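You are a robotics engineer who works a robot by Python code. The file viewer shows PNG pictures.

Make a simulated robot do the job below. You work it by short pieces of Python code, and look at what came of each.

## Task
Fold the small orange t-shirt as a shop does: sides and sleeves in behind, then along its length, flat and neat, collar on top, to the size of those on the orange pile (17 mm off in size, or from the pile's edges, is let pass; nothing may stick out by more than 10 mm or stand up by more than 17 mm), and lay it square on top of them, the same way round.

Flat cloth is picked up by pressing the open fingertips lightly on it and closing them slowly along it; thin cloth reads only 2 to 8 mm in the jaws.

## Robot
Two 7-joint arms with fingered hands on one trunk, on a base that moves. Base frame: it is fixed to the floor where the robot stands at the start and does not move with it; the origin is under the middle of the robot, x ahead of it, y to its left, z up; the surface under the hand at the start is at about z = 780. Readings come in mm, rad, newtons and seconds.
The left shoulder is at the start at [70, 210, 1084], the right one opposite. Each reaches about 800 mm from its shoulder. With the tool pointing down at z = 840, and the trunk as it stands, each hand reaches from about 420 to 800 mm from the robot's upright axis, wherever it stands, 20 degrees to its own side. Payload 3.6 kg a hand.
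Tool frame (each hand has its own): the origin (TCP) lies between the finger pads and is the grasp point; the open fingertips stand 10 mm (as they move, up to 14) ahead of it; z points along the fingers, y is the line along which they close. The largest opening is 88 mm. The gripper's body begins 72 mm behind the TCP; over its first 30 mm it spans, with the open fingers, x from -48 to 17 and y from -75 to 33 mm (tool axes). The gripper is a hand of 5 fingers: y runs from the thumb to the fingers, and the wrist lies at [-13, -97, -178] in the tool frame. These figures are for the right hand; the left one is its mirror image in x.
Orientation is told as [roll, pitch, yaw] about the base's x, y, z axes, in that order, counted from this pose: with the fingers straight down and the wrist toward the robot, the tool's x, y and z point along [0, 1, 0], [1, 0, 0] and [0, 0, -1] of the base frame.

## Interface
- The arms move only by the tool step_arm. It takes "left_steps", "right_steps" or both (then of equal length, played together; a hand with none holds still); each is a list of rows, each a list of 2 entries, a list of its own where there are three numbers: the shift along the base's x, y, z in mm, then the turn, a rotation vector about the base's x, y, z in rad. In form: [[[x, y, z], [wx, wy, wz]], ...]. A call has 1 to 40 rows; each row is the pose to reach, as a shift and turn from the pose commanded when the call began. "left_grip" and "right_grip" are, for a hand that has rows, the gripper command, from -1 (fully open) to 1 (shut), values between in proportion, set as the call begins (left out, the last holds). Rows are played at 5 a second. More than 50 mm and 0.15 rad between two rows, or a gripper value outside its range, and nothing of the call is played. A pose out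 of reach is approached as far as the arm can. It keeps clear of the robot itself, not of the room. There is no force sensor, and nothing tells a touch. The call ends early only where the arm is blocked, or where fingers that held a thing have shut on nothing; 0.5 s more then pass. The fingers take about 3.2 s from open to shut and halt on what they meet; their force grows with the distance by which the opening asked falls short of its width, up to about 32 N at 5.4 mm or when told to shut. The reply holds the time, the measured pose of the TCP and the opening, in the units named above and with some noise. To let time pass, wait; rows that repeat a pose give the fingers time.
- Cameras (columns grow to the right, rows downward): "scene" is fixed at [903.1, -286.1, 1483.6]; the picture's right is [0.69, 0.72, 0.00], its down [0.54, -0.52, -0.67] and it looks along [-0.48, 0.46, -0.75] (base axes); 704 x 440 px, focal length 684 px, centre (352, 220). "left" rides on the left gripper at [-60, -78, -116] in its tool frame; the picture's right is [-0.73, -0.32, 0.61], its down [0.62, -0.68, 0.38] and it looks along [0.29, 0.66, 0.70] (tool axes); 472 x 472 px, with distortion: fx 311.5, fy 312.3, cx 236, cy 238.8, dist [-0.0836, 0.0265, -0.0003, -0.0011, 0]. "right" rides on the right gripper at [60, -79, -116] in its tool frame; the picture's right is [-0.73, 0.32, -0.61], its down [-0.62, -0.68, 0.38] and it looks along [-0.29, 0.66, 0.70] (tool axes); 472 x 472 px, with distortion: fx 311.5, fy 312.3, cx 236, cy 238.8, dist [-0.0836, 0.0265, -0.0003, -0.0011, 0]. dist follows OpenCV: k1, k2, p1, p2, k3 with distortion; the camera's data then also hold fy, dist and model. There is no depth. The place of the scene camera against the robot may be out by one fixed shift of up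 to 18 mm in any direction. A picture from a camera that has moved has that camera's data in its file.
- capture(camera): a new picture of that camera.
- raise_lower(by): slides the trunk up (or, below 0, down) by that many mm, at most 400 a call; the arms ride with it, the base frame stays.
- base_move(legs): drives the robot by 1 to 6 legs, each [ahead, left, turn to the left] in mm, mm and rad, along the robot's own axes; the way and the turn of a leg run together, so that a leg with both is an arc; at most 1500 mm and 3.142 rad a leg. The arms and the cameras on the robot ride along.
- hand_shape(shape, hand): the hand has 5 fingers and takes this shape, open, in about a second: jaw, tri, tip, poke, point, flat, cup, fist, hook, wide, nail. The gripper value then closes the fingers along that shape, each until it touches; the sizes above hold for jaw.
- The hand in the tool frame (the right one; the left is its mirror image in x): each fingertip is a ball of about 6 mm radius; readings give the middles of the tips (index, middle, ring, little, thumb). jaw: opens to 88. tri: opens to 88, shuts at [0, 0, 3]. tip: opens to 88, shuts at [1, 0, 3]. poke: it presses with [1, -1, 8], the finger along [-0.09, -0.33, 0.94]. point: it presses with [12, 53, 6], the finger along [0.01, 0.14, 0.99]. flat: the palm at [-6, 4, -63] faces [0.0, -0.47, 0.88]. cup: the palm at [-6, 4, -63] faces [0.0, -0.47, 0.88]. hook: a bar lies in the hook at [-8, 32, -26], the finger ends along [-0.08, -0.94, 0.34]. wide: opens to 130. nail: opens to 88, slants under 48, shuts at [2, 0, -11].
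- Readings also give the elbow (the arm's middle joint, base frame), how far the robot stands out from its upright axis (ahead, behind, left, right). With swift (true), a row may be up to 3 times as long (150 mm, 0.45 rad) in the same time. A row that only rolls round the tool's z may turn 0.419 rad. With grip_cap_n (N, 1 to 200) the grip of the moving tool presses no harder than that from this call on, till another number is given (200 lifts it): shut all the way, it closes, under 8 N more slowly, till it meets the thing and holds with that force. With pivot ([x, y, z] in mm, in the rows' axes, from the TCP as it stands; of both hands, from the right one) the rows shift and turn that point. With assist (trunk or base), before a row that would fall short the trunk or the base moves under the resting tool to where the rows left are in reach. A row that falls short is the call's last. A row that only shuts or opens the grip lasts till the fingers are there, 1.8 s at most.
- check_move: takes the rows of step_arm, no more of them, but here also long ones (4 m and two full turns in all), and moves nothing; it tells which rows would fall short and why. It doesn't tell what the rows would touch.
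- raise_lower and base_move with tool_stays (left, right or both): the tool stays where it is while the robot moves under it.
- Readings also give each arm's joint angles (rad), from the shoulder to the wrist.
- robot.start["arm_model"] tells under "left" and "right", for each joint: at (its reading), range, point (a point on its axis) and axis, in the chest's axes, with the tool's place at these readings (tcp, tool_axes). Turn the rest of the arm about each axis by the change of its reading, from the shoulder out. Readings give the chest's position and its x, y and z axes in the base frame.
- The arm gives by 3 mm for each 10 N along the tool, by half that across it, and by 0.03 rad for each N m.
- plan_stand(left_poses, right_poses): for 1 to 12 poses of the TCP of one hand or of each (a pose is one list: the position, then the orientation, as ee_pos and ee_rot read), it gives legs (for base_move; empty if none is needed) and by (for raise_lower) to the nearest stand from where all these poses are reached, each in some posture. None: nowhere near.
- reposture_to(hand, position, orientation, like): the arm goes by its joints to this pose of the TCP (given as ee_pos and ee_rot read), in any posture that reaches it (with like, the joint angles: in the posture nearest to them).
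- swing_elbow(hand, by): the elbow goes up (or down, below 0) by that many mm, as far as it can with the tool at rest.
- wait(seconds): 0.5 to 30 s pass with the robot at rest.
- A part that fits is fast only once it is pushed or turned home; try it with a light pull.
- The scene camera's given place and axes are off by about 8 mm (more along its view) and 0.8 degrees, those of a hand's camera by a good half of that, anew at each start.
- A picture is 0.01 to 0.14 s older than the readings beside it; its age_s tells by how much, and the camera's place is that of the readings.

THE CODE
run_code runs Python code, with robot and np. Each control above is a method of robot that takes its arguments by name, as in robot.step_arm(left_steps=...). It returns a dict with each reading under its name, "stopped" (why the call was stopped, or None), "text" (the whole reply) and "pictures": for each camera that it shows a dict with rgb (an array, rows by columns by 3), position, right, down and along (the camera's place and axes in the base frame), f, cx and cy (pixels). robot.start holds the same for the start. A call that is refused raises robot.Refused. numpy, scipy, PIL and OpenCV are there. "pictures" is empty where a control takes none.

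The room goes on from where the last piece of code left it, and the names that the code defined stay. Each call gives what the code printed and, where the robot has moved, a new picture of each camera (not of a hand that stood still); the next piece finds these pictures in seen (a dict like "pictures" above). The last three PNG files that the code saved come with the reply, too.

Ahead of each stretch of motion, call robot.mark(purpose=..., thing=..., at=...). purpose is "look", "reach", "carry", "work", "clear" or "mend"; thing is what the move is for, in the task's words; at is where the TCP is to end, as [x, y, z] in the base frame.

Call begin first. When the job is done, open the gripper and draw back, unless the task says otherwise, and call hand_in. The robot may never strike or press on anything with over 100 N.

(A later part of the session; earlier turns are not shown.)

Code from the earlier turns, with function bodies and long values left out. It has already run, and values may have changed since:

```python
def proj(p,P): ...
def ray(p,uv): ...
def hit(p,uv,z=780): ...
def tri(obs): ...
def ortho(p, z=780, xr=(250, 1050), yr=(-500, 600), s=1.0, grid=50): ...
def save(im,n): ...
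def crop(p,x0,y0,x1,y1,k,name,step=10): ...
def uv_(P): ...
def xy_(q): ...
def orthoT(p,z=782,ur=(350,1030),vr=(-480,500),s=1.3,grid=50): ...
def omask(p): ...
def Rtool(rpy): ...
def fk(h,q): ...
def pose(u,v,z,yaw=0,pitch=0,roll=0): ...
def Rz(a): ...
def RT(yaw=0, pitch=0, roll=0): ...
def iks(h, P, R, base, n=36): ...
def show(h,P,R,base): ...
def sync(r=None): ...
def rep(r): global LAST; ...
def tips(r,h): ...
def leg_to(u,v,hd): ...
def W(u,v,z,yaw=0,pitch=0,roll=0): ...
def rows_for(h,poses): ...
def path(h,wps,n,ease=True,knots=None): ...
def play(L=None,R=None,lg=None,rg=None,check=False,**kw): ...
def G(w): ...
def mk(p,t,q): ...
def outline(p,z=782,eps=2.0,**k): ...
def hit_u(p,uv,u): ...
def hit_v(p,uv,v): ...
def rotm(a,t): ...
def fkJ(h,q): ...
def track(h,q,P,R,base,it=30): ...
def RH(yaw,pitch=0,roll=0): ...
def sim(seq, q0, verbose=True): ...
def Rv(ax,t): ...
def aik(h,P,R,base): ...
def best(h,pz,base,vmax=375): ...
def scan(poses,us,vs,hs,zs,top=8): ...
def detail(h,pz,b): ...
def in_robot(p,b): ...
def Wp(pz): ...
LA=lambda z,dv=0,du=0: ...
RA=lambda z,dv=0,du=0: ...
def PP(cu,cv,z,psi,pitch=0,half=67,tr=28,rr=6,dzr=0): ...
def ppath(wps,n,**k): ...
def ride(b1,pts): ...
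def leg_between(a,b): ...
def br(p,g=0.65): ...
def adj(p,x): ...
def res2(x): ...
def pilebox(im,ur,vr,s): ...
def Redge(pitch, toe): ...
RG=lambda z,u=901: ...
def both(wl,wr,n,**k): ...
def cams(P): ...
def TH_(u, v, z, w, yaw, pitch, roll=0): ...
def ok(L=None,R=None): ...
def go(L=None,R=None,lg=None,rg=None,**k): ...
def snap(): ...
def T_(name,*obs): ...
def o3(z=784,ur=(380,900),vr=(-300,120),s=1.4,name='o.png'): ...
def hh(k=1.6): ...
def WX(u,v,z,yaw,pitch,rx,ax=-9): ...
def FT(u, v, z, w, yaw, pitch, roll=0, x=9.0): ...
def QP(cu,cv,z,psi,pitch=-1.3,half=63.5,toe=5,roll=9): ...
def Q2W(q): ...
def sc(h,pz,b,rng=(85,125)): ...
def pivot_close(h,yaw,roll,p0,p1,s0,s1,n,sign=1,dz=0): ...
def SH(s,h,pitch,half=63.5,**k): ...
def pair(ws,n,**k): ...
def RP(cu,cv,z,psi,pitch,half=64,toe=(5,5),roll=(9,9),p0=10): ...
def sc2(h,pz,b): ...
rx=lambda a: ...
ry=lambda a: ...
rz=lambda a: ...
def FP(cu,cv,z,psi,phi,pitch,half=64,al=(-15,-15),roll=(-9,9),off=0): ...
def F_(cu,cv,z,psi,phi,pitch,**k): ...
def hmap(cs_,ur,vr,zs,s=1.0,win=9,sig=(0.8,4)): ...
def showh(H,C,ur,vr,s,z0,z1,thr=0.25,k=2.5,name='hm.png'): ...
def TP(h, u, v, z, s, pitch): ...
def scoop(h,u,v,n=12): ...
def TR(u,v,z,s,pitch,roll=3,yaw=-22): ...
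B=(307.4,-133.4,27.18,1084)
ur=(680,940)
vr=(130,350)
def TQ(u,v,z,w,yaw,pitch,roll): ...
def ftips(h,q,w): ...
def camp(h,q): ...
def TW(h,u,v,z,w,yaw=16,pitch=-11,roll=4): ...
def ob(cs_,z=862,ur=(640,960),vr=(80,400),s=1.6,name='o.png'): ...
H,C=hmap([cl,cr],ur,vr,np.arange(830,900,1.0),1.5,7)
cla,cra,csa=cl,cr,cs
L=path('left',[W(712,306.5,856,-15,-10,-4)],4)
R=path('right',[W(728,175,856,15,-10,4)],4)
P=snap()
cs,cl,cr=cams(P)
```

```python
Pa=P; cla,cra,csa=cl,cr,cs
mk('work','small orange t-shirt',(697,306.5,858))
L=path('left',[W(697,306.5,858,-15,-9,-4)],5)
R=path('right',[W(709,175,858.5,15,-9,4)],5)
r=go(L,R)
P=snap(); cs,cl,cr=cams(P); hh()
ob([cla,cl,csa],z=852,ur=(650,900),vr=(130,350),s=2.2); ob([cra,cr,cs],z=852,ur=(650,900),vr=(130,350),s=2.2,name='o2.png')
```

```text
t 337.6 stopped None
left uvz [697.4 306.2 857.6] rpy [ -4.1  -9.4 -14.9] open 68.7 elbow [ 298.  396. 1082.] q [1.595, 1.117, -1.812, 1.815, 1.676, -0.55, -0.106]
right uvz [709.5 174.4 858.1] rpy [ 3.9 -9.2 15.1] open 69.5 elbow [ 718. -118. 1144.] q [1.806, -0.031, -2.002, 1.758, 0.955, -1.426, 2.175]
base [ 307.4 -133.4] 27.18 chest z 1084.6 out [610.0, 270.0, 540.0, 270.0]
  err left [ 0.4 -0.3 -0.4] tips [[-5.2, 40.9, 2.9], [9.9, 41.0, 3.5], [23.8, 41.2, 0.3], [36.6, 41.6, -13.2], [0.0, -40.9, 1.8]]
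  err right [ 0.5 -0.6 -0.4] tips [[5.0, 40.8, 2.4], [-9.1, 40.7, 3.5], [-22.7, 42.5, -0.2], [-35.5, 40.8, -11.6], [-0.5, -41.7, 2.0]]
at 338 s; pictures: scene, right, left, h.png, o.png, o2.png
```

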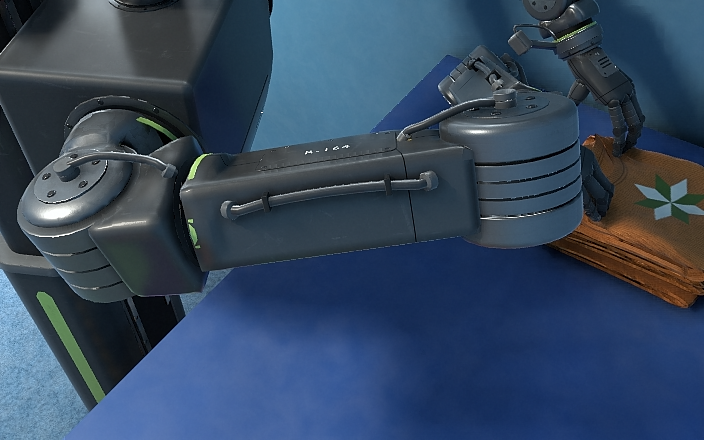

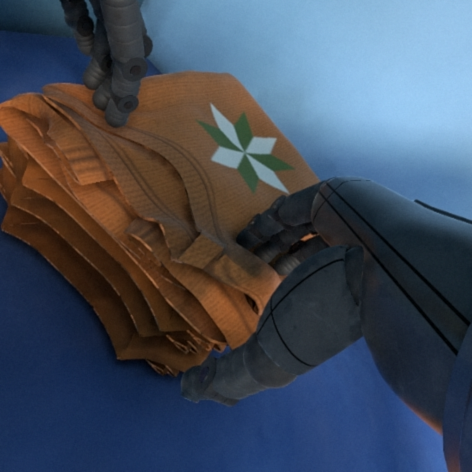

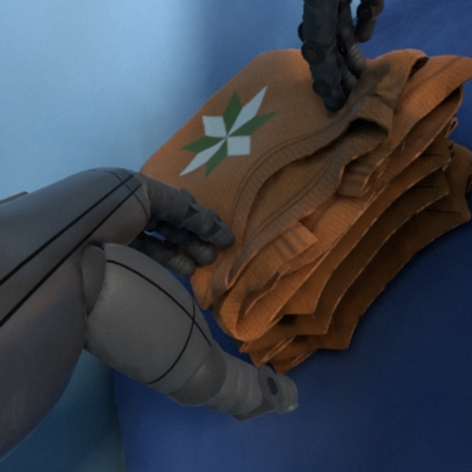

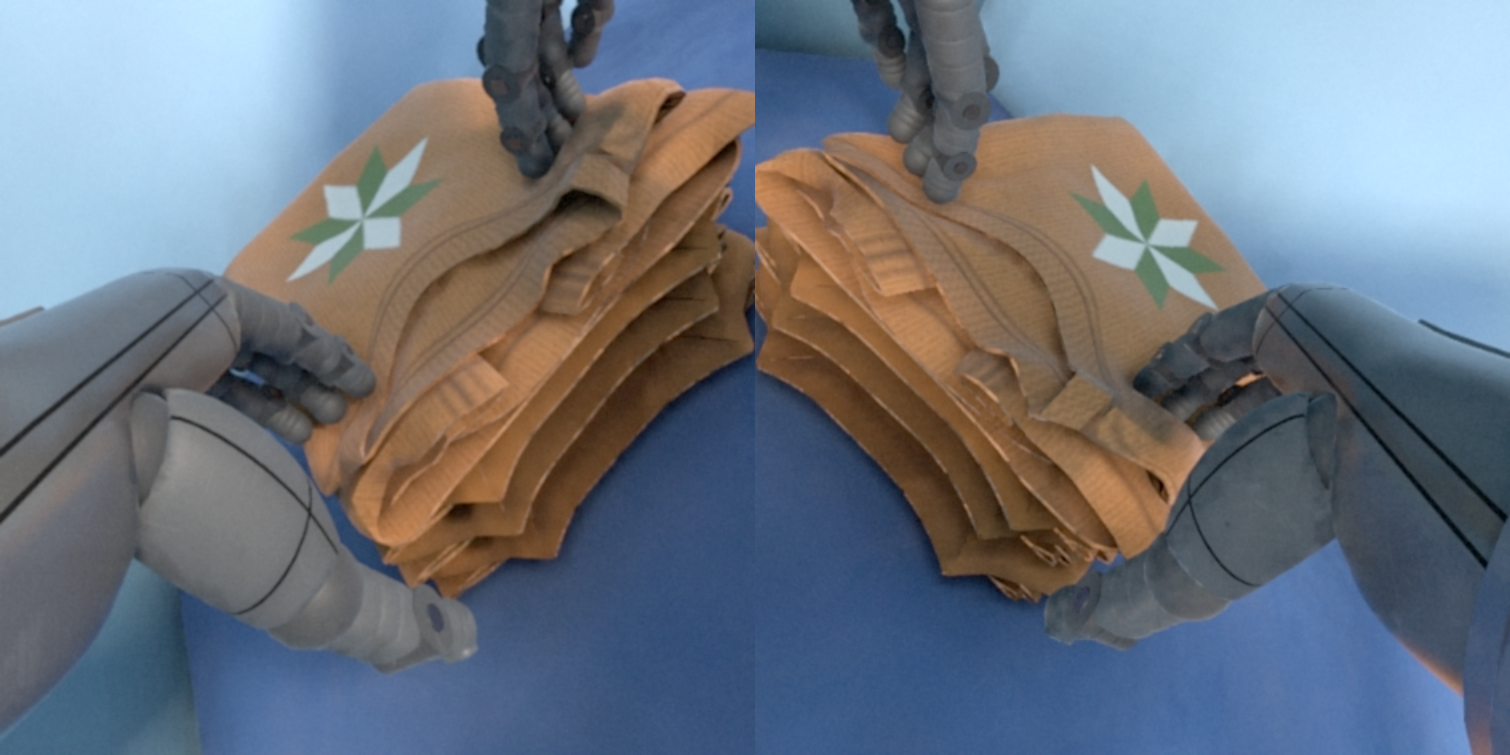

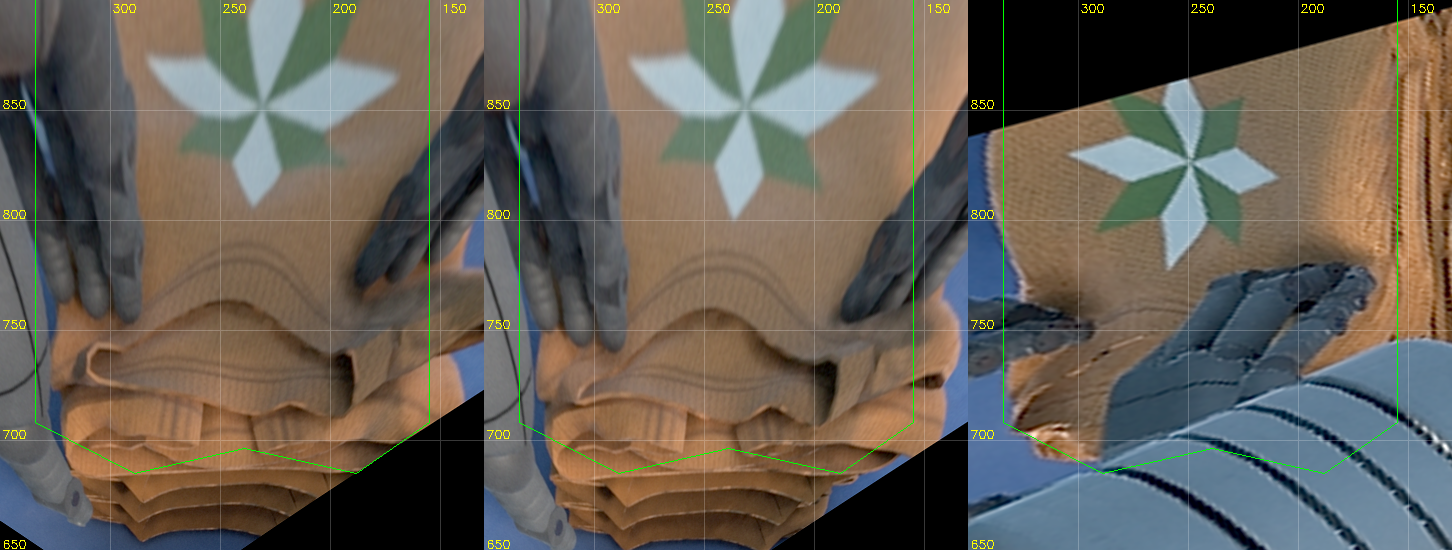

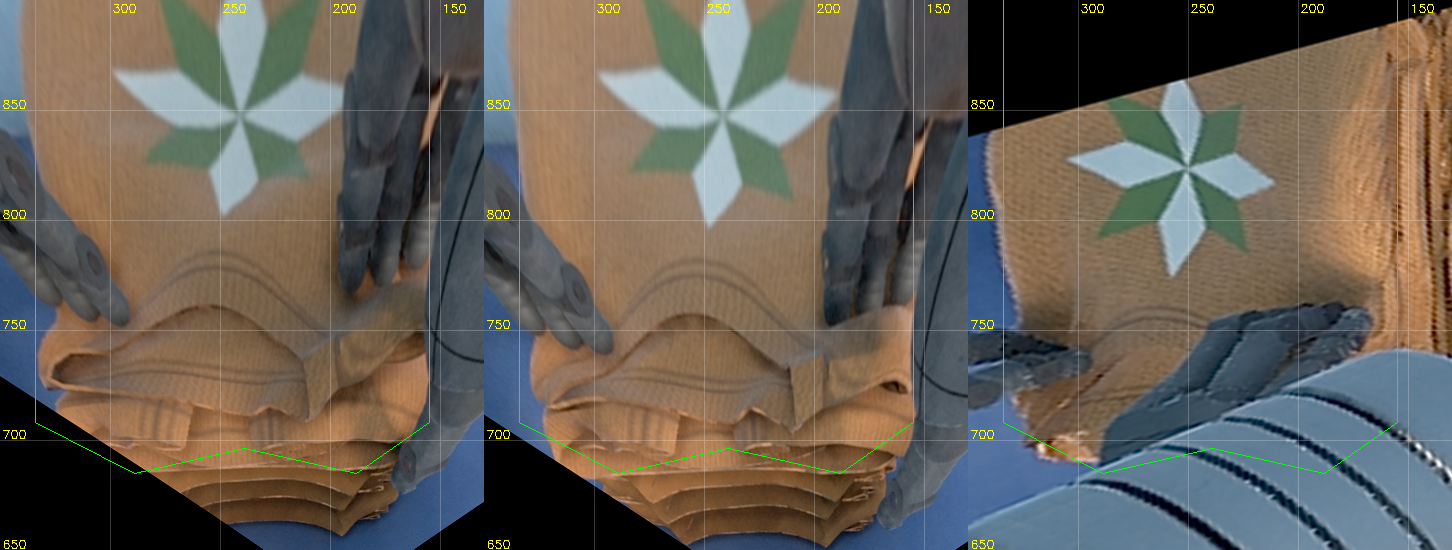

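```python
Pa=P; cla,cra,csa=cl,cr,cs
L=path('left',[W(697,306.5,853,-15,-8.5,-4),W(689,306.5,853,-15,-8.5,-4)],6)
R=path('right',[W(709,175,853.5,15,-8.5,4),W(701,175,853.5,15,-8.5,4)],6)
r=go(L,R)
P=snap(); cs,cl,cr=cams(P); hh()
print(tips(r,'left').round(1)); print(tips(r,'right').round(1))
ob([cla,cl,csa],z=852,ur=(650,900),vr=(130,350),s=2.2); ob([cra,cr,cs],z=852,ur=(650,900),vr=(130,350),s=2.2,name='o2.png')
```

```text
t 339.4 stopped None
left uvz [690.  306.7 854. ] rpy [ -3.9  -8.7 -14.8] open 70.4 elbow [ 293.  396. 1080.] q [1.593, 1.136, -1.815, 1.834, 1.656, -0.557, -0.096]
right uvz [701.6 174.6 854.4] rpy [ 4.2 -8.8 15.1] open 69.0 elbow [ 714. -113. 1146.] q [1.819, -0.051, -2.014, 1.763, 0.97, -1.417, 2.203]
base [ 307.5 -133.4] 27.18 chest z 1083.8 out [600.0, 270.0, 550.0, 270.0]
  err left [1.  0.2 1. ] tips [[-4.4, 41.1, 4.0], [8.7, 42.0, 3.6], [23.8, 41.2, 0.3], [36.6, 41.6, -13.2], [0.0, -40.9, 1.8]]
  err right [ 0.6 -0.4  0.9] tips [[5.0, 40.8, 2.4], [-8.9, 42.7, 2.3], [-22.5, 41.2, 0.6], [-35.7, 41.4, -12.0], [-0.5, -41.7, 2.0]]
[[728.6 291.6 856.6]
 [732.9 304.  856.2]
 [735.7 319.1 858.3]
 [737.7 332.7 870.9]
 [651.1 316.8 846. ]]
[[739.5 190.2 858.7]
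 [745.1 177.3 858. ]
 [747.1 163.7 858.5]
 [749.2 149.7 870. ]
 [662.2 163.7 846. ]]
at 339 s; pictures: scene, right, left, h.png, o.png, o2.png
```

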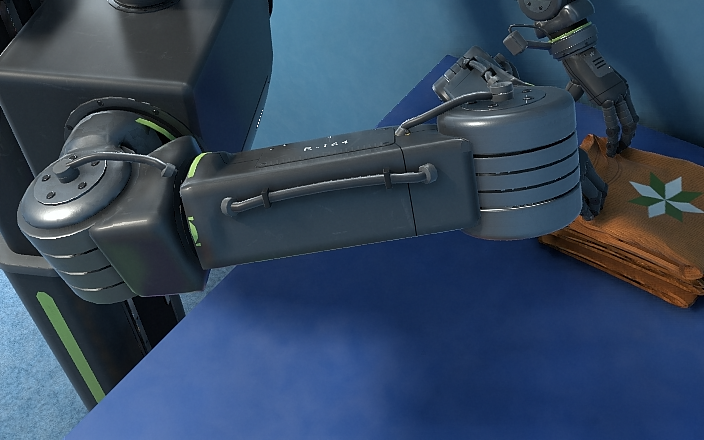

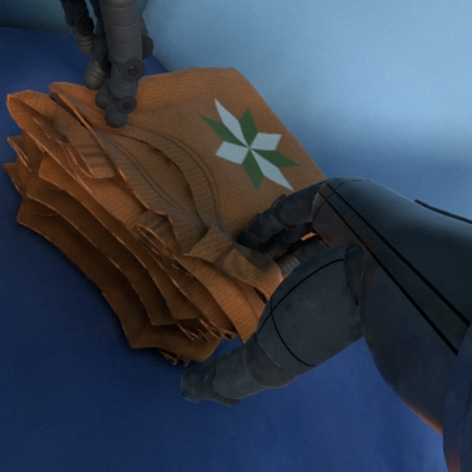

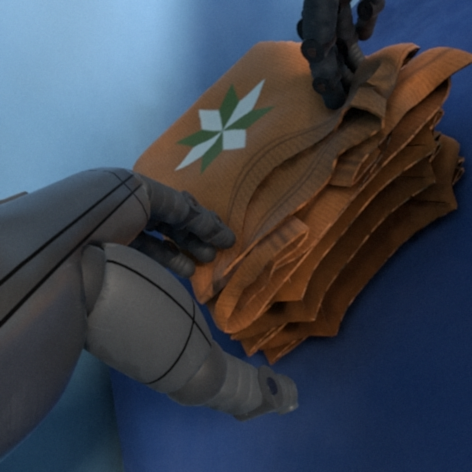

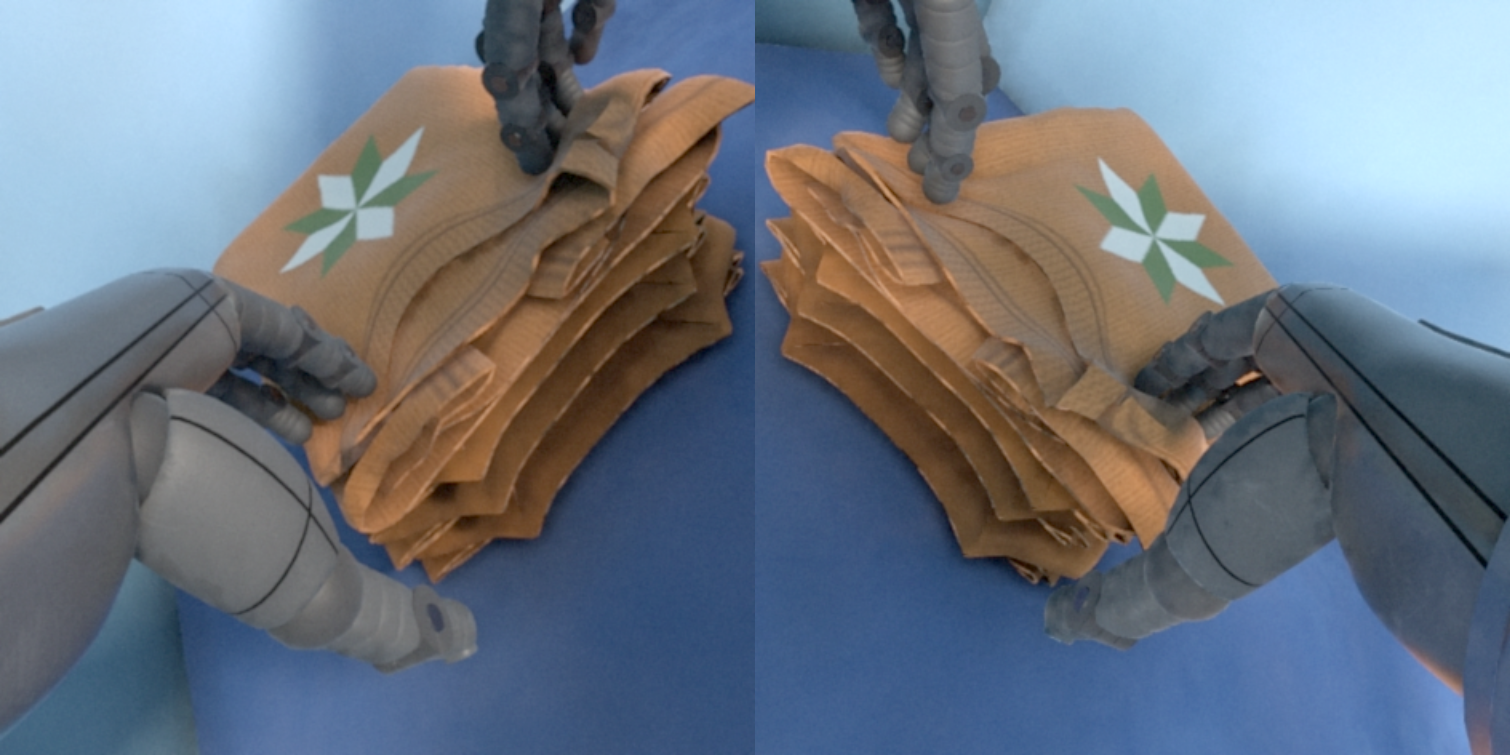

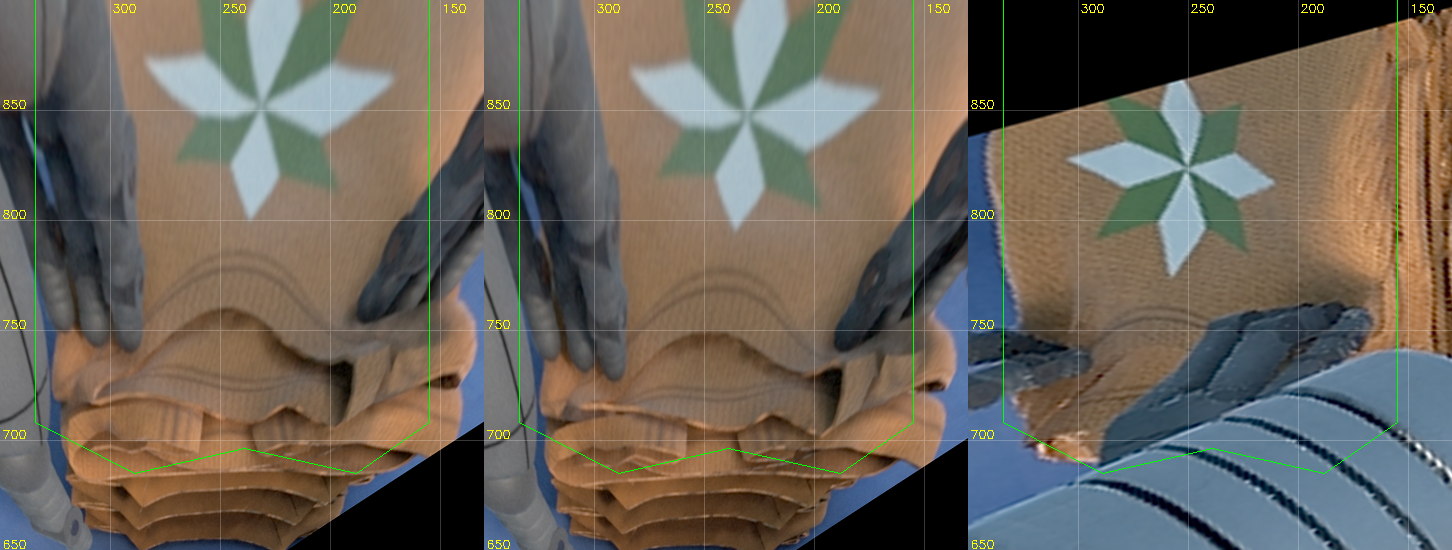

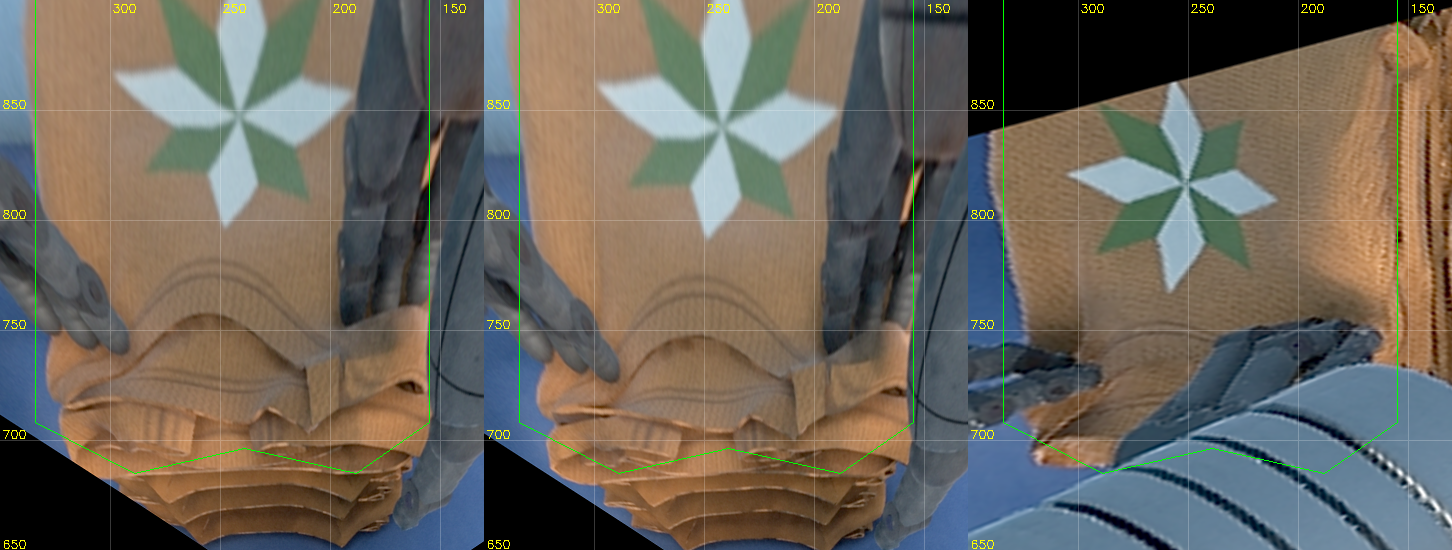

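```python
crop(br(cl),130,20,472,380,2.8,'a.png'); crop(br(cr),0,60,320,380,3.2,'b.png'); crop(br(cs),530,100,704,320,4.5,'c.png')
```

```text
at 339 s; pictures: a.png, b.png, c.png
```

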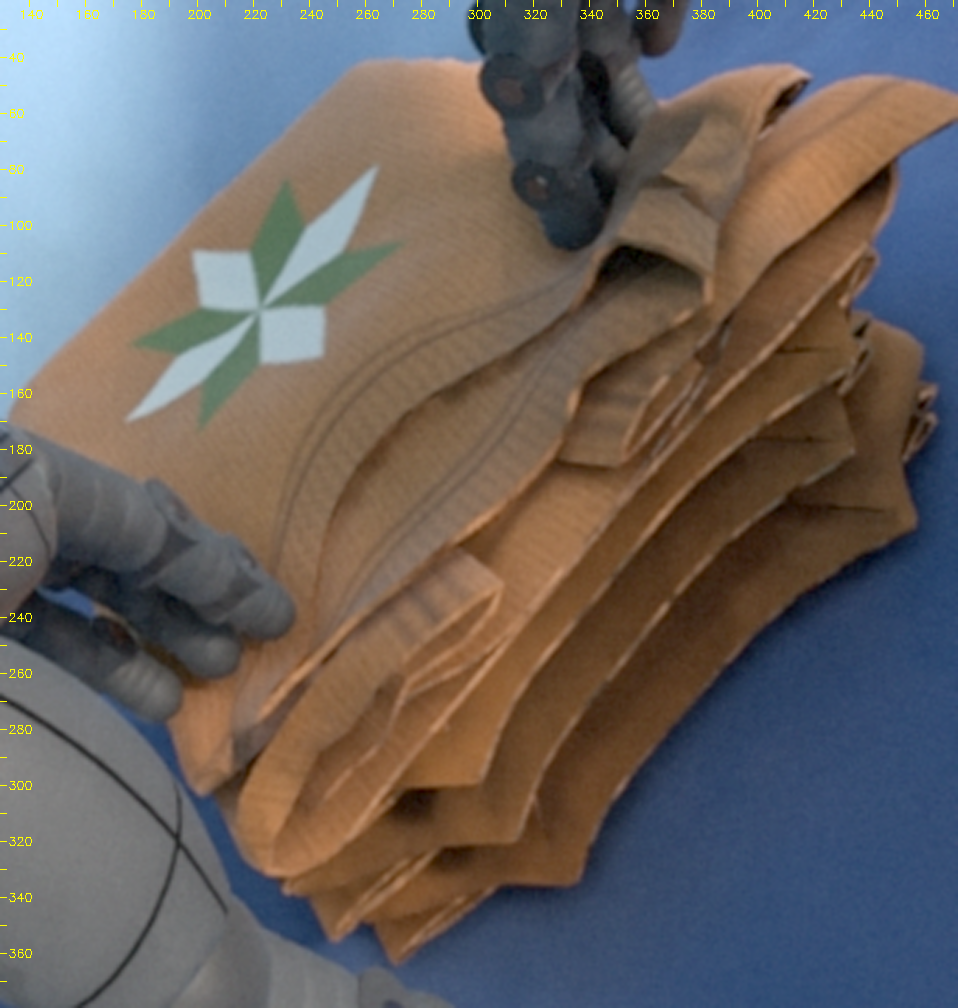

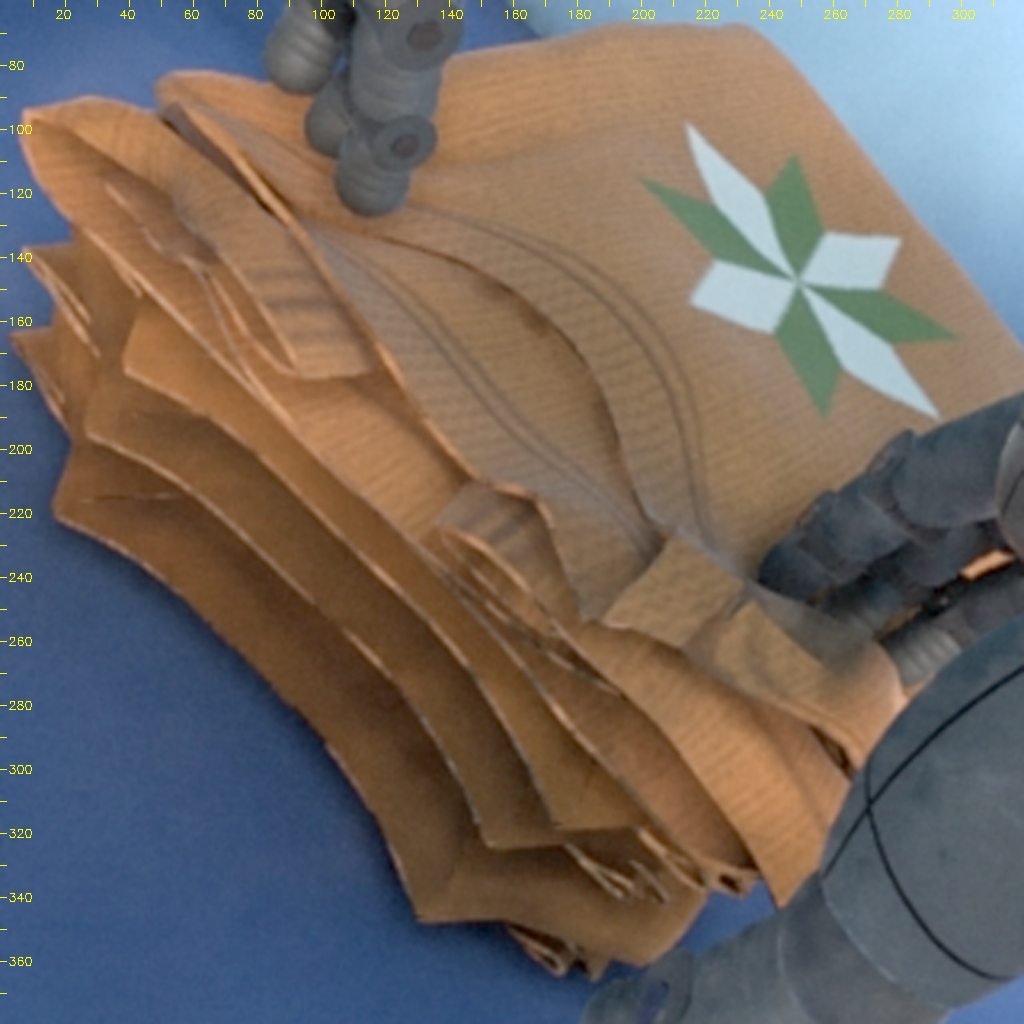

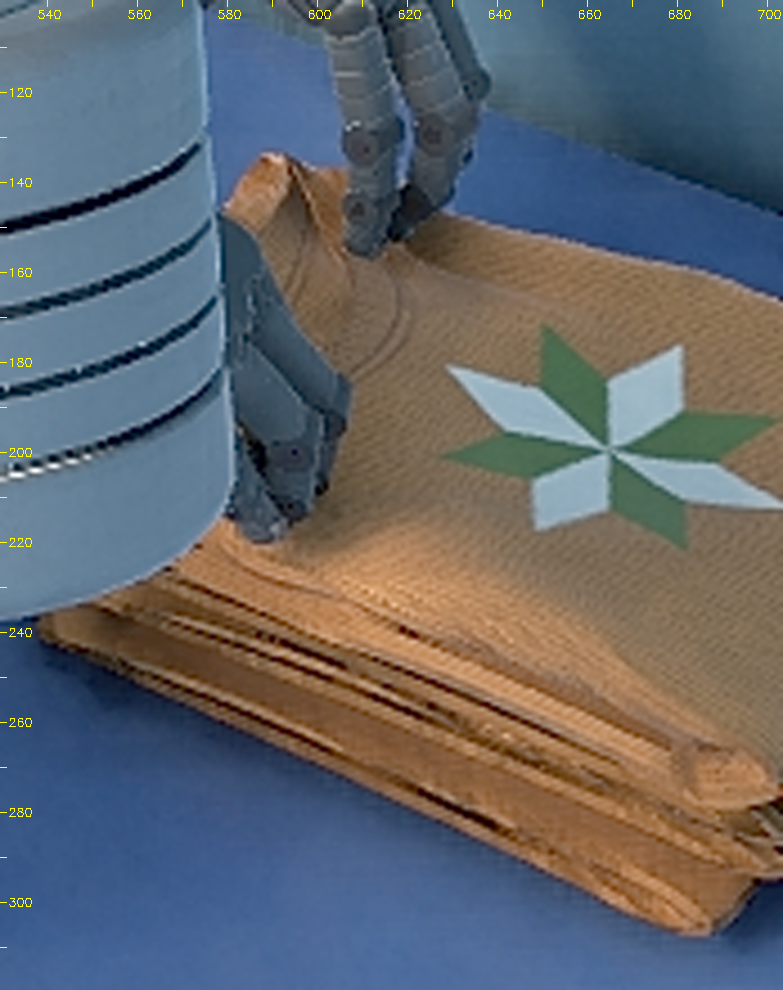

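```python
T_('star c',(cl,(222,130)),(cr,(248.5,147)))
T_('L flap tip',(cl,(308,227)),(cr,(92,175)))
T_('R flap tip',(cl,(352,185)),(cr,(137,226)))
T_('R tip',(cl,(383,128)),(cr,(186,254)))
T_('L junction',(cl,(221,277)),(cr,(55,92)))
T_('R shoulder',(cl,(418,47)),(cr,(266,303)))
T_('L hem corner',(cl,(228,331)),(cr,(7,95)))
T_('R hem corner',(cl,(474,60)),(cr,(243,343)))
T_('far L',(cl,(132,166)),(cr,(236,68)))
T_('far R',(cl,(255,42)),(cs,(704,271)))
print(uv_(hit(cs,np.array([[702,275.],[690,279],[682,270]]),845)).round(0))
T_('pile L tip',(cl,(302,299)),(cr,(38,175)))
T_('pile R tip',(cl,(432,143)),(cr,(173,319)))
```

```text
star c [811.  237.3 866.6] [[0.4, 0.4], [0.4, -0.4]]
L flap tip [685.2 260.5 860.1] [[0.4, 0.3], [0.3, -0.3]]
R flap tip [689.4 231.8 853.7] [[-0.2, -0.2], [-0.2, 0.3]]
R tip [689.1 206.5 864.3] [[-1.2, -0.8], [-1.0, 1.1]]
L junction [696.2 302.6 867.6] [[0.6, 0.5], [0.5, -0.5]]
R shoulder [699.6 165.2 870.9] [[0.6, 0.4], [0.4, -0.5]]
L hem corner [686.6 319.3 851.6] [[-0.8, -0.6], [-0.7, 0.7]]
R hem corner [679.2 161.8 861.8] [[-2.3, -1.3], [-1.6, 1.9]]
far L [886.4 307.7 877.7] [[0.2, 0.2], [0.2, -0.2]]
far R [887.1 144.5 870.7] [[0.4, 0.0], [0.3, -0.2]]
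[[889. 162. 845.]
 [879. 149. 845.]
 [868. 157. 845.]]
pile L tip [682.7 285.7 832.9] [[-0.5, -0.4], [-0.5, 0.5]]
pile R tip [682.4 188.8 837.4] [[3.2, 1.6], [2.2, -2.7]]
at 339 s; pictures: none, as the robot has not moved
```

```python
def HP(cu,cv,z,psi=0,pitch=-5,half=52,toe=8,roll=11,dz=0): return [Q2W(x) for x in QP(cu,cv,z,psi,pitch,half,toe,roll)]
for cu,cv,z,pt in ((790,236,950,3),(875,230,890,-6),(862,230,862,-6),(890,240,855,-6),(900,241,855,-6),(800,241,863,-4),(700,241,863,-3)):
    a,b=QP(cu,cv,z,0,pt,52,8,11); print(cu,cv,z,camp('left',a).round(0),camp('right',b).round(0)); detail('left',a,B); detail('right',b,B)
mk('reach','fold of the small orange t-shirt',(875,230,880))
L,R=pair([[W(700,305,895,-14,-6,-6),W(710,175,895,14,-6,6)],HP(785,236,955,0,3,half=60)],12)
r=go(L,R,G(6),G(6))
P=snap(); cs,cl,cr=cams(P); hh()
ob([cl,cr,cs],z=864)
H,C=hmap([cl,cr],ur,vr,np.arange(830,900,1.0),1.5,7); showh(H,C,ur,vr,1.5,835,895)
```

```text
790 236 950 [ 714.  262. 1079.] [ 714.  210. 1079.]
   left d=511 best 0.55@110 ok (np.int64(65), np.int64(130)) m110 0.55 q110 [ 1.9  0.6 -2.   1.3  2.1 -0.8 -0.1] elbow v max 354 @110 344
   right d=484 best 0.39@135 ok (np.int64(110), np.int64(155)) m110 0.12 q110 [ 1.9  0.1 -1.8  1.5  1.3 -1.3  1.8] 
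875 230 890 [ 780.  258. 1006.] [ 780.  202. 1006.]
   left d=561 best 0.68@105 ok (np.int64(25), np.int64(135)) m110 0.57 q110 [ 1.7  0.4 -2.   0.9  2.3 -0.7 -0.4] elbow v max 312 @110 308
   right d=508 best 0.42@125 ok (np.int64(90), np.int64(145)) m110 0.28 q110 [ 1.7  0.2 -1.9  1.3  1.  -1.1  1.8] 
862 230 862 [767. 258. 978.] [767. 202. 978.]
   left d=552 best 0.73@100 ok (np.int64(25), np.int64(135)) m110 0.60 q110 [ 1.6  0.5 -2.   1.   2.3 -0.6 -0.3] elbow v max 322 @110 318
   right d=503 best 0.40@125 ok (np.int64(90), np.int64(145)) m110 0.27 q110 [ 1.7  0.1 -1.9  1.3  0.9 -1.1  1.9] 
890 240 855 [795. 268. 971.] [795. 212. 971.]
   left d=582 best 0.66@100 ok (np.int64(-5), np.int64(135)) m110 0.46 q110 [ 1.6  0.3 -1.9  0.7  2.4 -0.7 -0.5] elbow v max 288 @110 285
   right d=528 best 0.43@120 ok (np.int64(75), np.int64(145)) m110 0.35 q110 [ 1.6  0.1 -1.9  1.2  1.  -1.1  1.8] 
900 241 855 [805. 269. 971.] [805. 213. 971.]
   left d=591 best 0.51@80 ok (np.int64(-30), np.int64(140)) m110 0.45 q110 [ 1.5  0.3 -1.9  0.5  2.4 -0.8 -0.6] elbow v max 270 @110 268
   right d=535 best 0.45@120 ok (np.int64(70), np.int64(145)) m110 0.37 q110 [ 1.6  0.1 -1.9  1.1  1.  -1.   1.7] 
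800 241 863 [709. 269. 983.] [709. 213. 983.]
   left d=508 best 0.74@100 ok (np.int64(40), np.int64(130)) m110 0.55 q110 [ 1.7  0.7 -2.   1.3  2.1 -0.6 -0.2] elbow v max 359 @110 354
   right d=482 best 0.37@130 ok (np.int64(105), np.int64(150)) m110 0.17 q110 [ 1.7  0.1 -1.9  1.5  1.  -1.2  2. ] 
700 241 863 [611. 268. 984.] [611. 214. 984.]
   left d=429 best 0.71@100 ok (np.int64(55), np.int64(120)) m110 0.40 q110 [ 1.9  1.  -2.2  1.7  1.9 -0.5 -0. ] elbow v max 389 @110 384
   right d=443 best 0.24@135 ok (np.int64(120), np.int64(150)) m110 -0.01 q110 [ 1.7 -0.  -1.9  1.7  1.  -1.4  2.2] 
t 342.4 stopped None
left uvz [785.2 295.6 954.3] rpy [-11.    2.8  -8.2] open 5.8 elbow [ 409.  362. 1130.] q [1.775, 0.733, -1.744, 1.354, 1.913, -0.97, 0.003]
right uvz [785.2 175.5 954.2] rpy [11.   3.2  8.1] open 5.4 elbow [ 723. -168. 1209.] q [2.025, 0.12, -1.983, 1.553, 1.396, -1.176, 1.895]
base [ 307.4 -133.4] 27.18 chest z 1084.2 out [670.0, 270.0, 460.0, 280.0]
  err left [ 0.2 -0.4 -0.7] tips [[-4.7, 9.3, 3.5], [9.2, 8.6, 2.7], [23.3, 9.8, -0.7], [36.8, 11.3, -10.3], [0.3, -10.0, 3.2]]
  err right [ 0.2 -0.5 -0.8] tips [[5.4, 9.0, 3.0], [-9.2, 9.8, 3.5], [-23.0, 10.0, -0.2], [-36.6, 10.8, -10.5], [-0.6, -10.4, 2.8]]
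at 342 s; pictures: scene, right, left, h.png, o.png, hm.png
```

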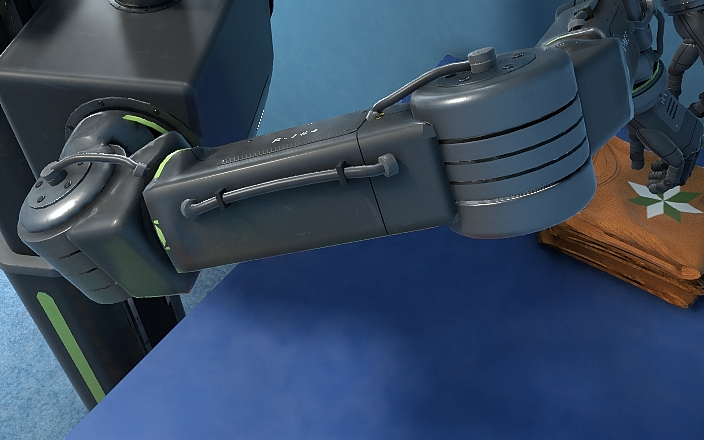

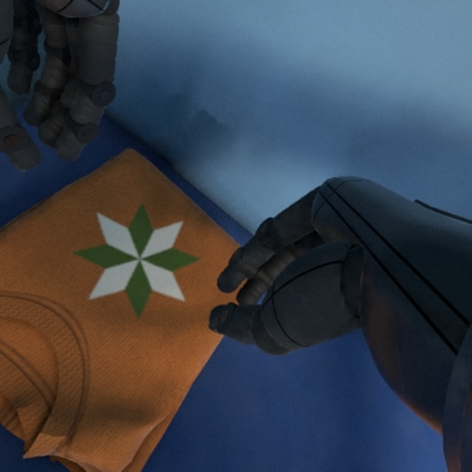

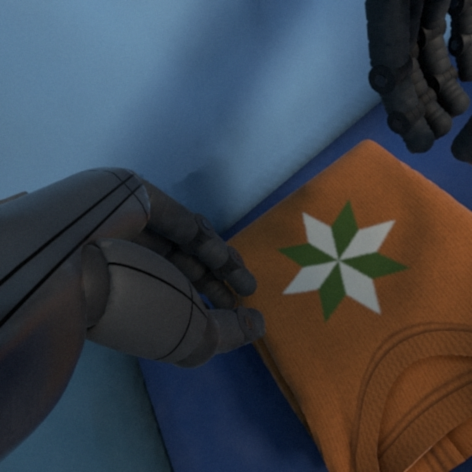

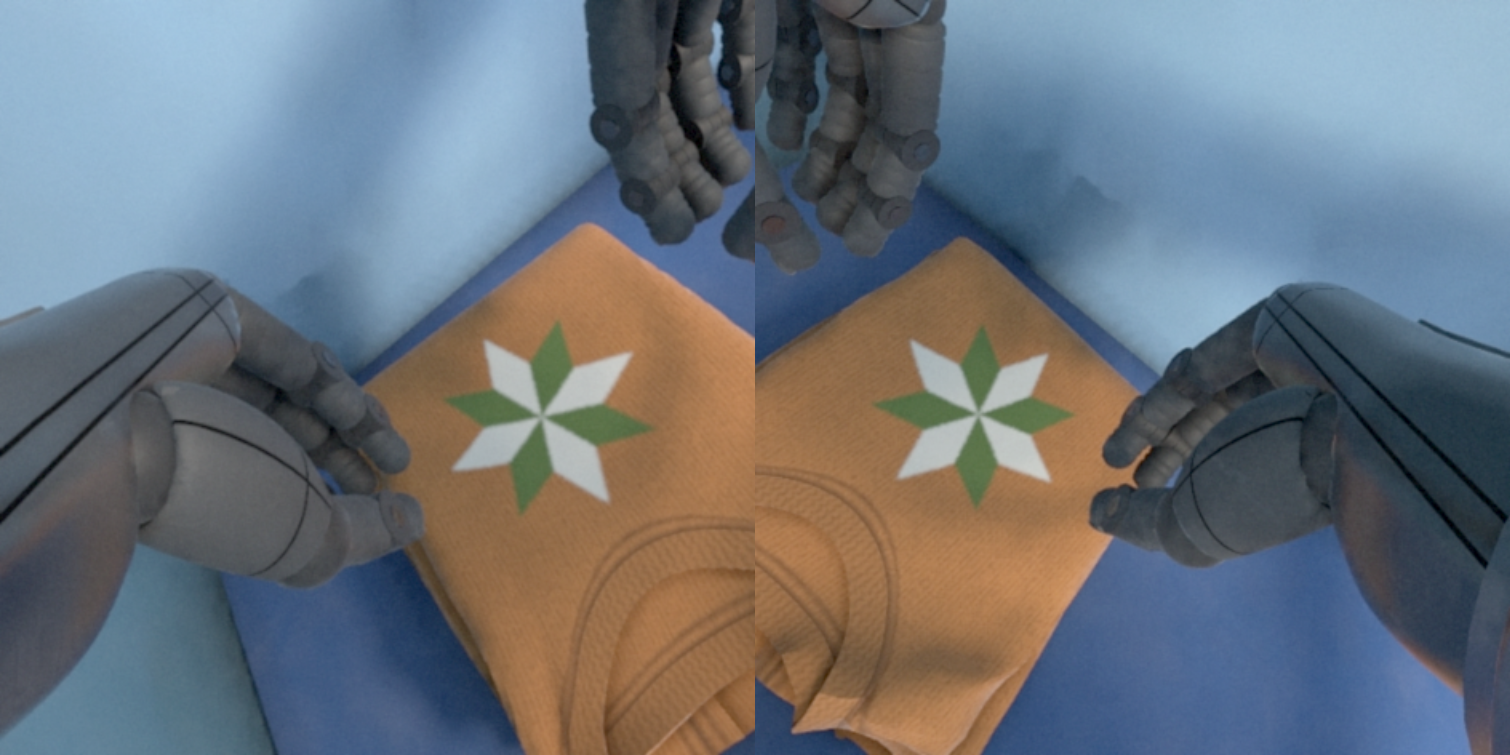

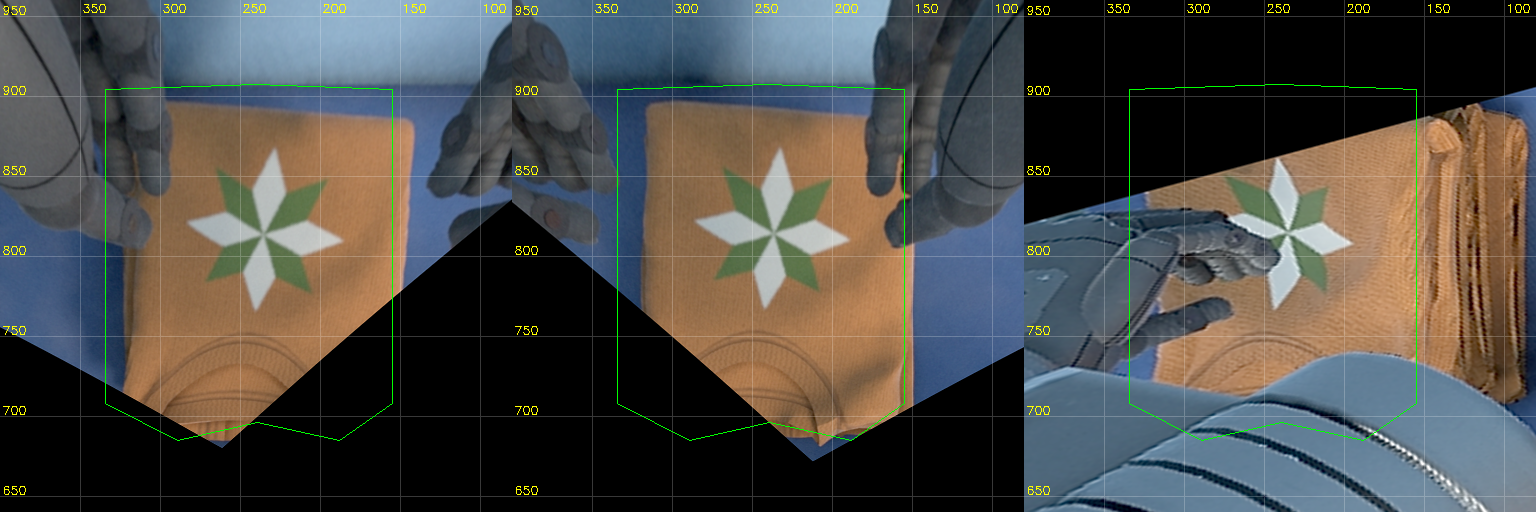

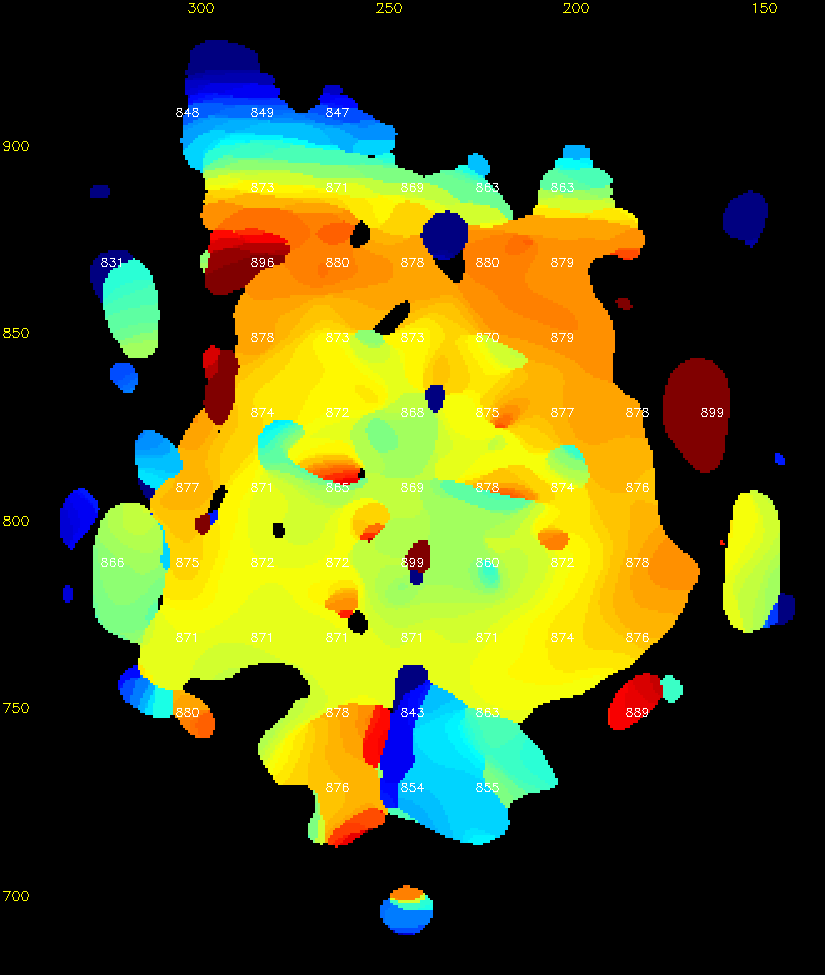

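```python
Pa=P; cla,cra,csa=cl,cr,cs
L,R=pair([HP(850,232,925,-3,-3,half=55),HP(875,230,892,-4,-5),HP(875,230,868,-4,-5)],10)
r=go(L,R)
mk('work','fold of the small orange t-shirt',(861,231,855))
L,R=pair([HP(862,231,861,-4,-5),HP(861,231,855,-4,-5)],6)
r=go(L,R)
P=snap(); cs,cl,cr=cams(P); hh()
print(tips(r,'left').round(1)); print(tips(r,'right').round(1))
crop(br(cs),530,100,704,320,4.5,'c.png')
ob([csa,cs],z=852,ur=(650,900),vr=(100,350),s=2.2)
```

```text
t 345.0 stopped None
left uvz [878.8 281.4 868.1] rpy [-10.8  -5.1 -12.2] open 5.8 elbow [ 488.  311. 1061.] q [1.494, 0.433, -1.6, 0.878, 1.981, -0.82, -0.368]
right uvz [871.  177.7 868.3] rpy [11.  -5.1  4. ] open 5.3 elbow [ 740. -153. 1133.] q [1.772, 0.103, -2.044, 1.342, 1.059, -1.119, 1.941]
base [ 307.4 -133.4] 27.18 chest z 1084.0 out [750.0, 270.0, 380.0, 290.0]
  err left [ 0.2 -0.4  0.1] tips [[-4.7, 9.3, 3.5], [9.2, 8.6, 2.7], [23.3, 9.8, -0.7], [36.8, 11.3, -10.3], [-0.1, -9.5, 2.4]]
  err right [-0.4 -0.4  0.3] tips [[5.4, 9.0, 3.0], [-9.2, 8.4, 3.3], [-23.0, 10.0, -0.2], [-36.6, 10.8, -10.5], [-0.6, -10.4, 2.8]]
t 346.7 stopped None
left uvz [866.8 281.3 859.2] rpy [-10.6  -5.5 -12.3] open 7.0 elbow [ 475.  322. 1061.] q [1.501, 0.489, -1.655, 0.97, 1.998, -0.764, -0.349]
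right uvz [859.3 177.4 859.7] rpy [11.  -5.4  4. ] open 5.8 elbow [ 740. -151. 1129.] q [1.761, 0.094, -2.047, 1.374, 1.03, -1.138, 1.986]
base [ 307.5 -133.4] 27.18 chest z 1083.2 out [740.0, 270.0, 390.0, 280.0]
  err left [ 2.2 -1.6  4.2] tips [[-3.8, 5.6, 2.4], [10.1, 7.4, 1.3], [23.6, 6.4, 1.0], [35.7, 6.3, -10.3], [-0.1, 1.0, -2.4]]
  err right [ 1.9 -1.7  4.7] tips [[3.6, 5.2, 2.9], [-8.5, 6.9, 2.8], [-23.0, 3.6, -0.1], [-35.8, 5.3, -10.1], [0.0, -1.7, -0.4]]
[[871.5 276.  858.1]
 [876.4 289.1 856.8]
 [878.4 302.3 854.5]
 [880.5 316.2 863.3]
 [867.6 281.5 861.7]]
[[864.4 181.9 858. ]
 [867.1 170.1 856. ]
 [864.9 155.2 855.8]
 [866.9 140.8 863.3]
 [857.6 177.2 859.9]]
at 347 s; pictures: scene, right, left, h.png, c.png, o.png
```

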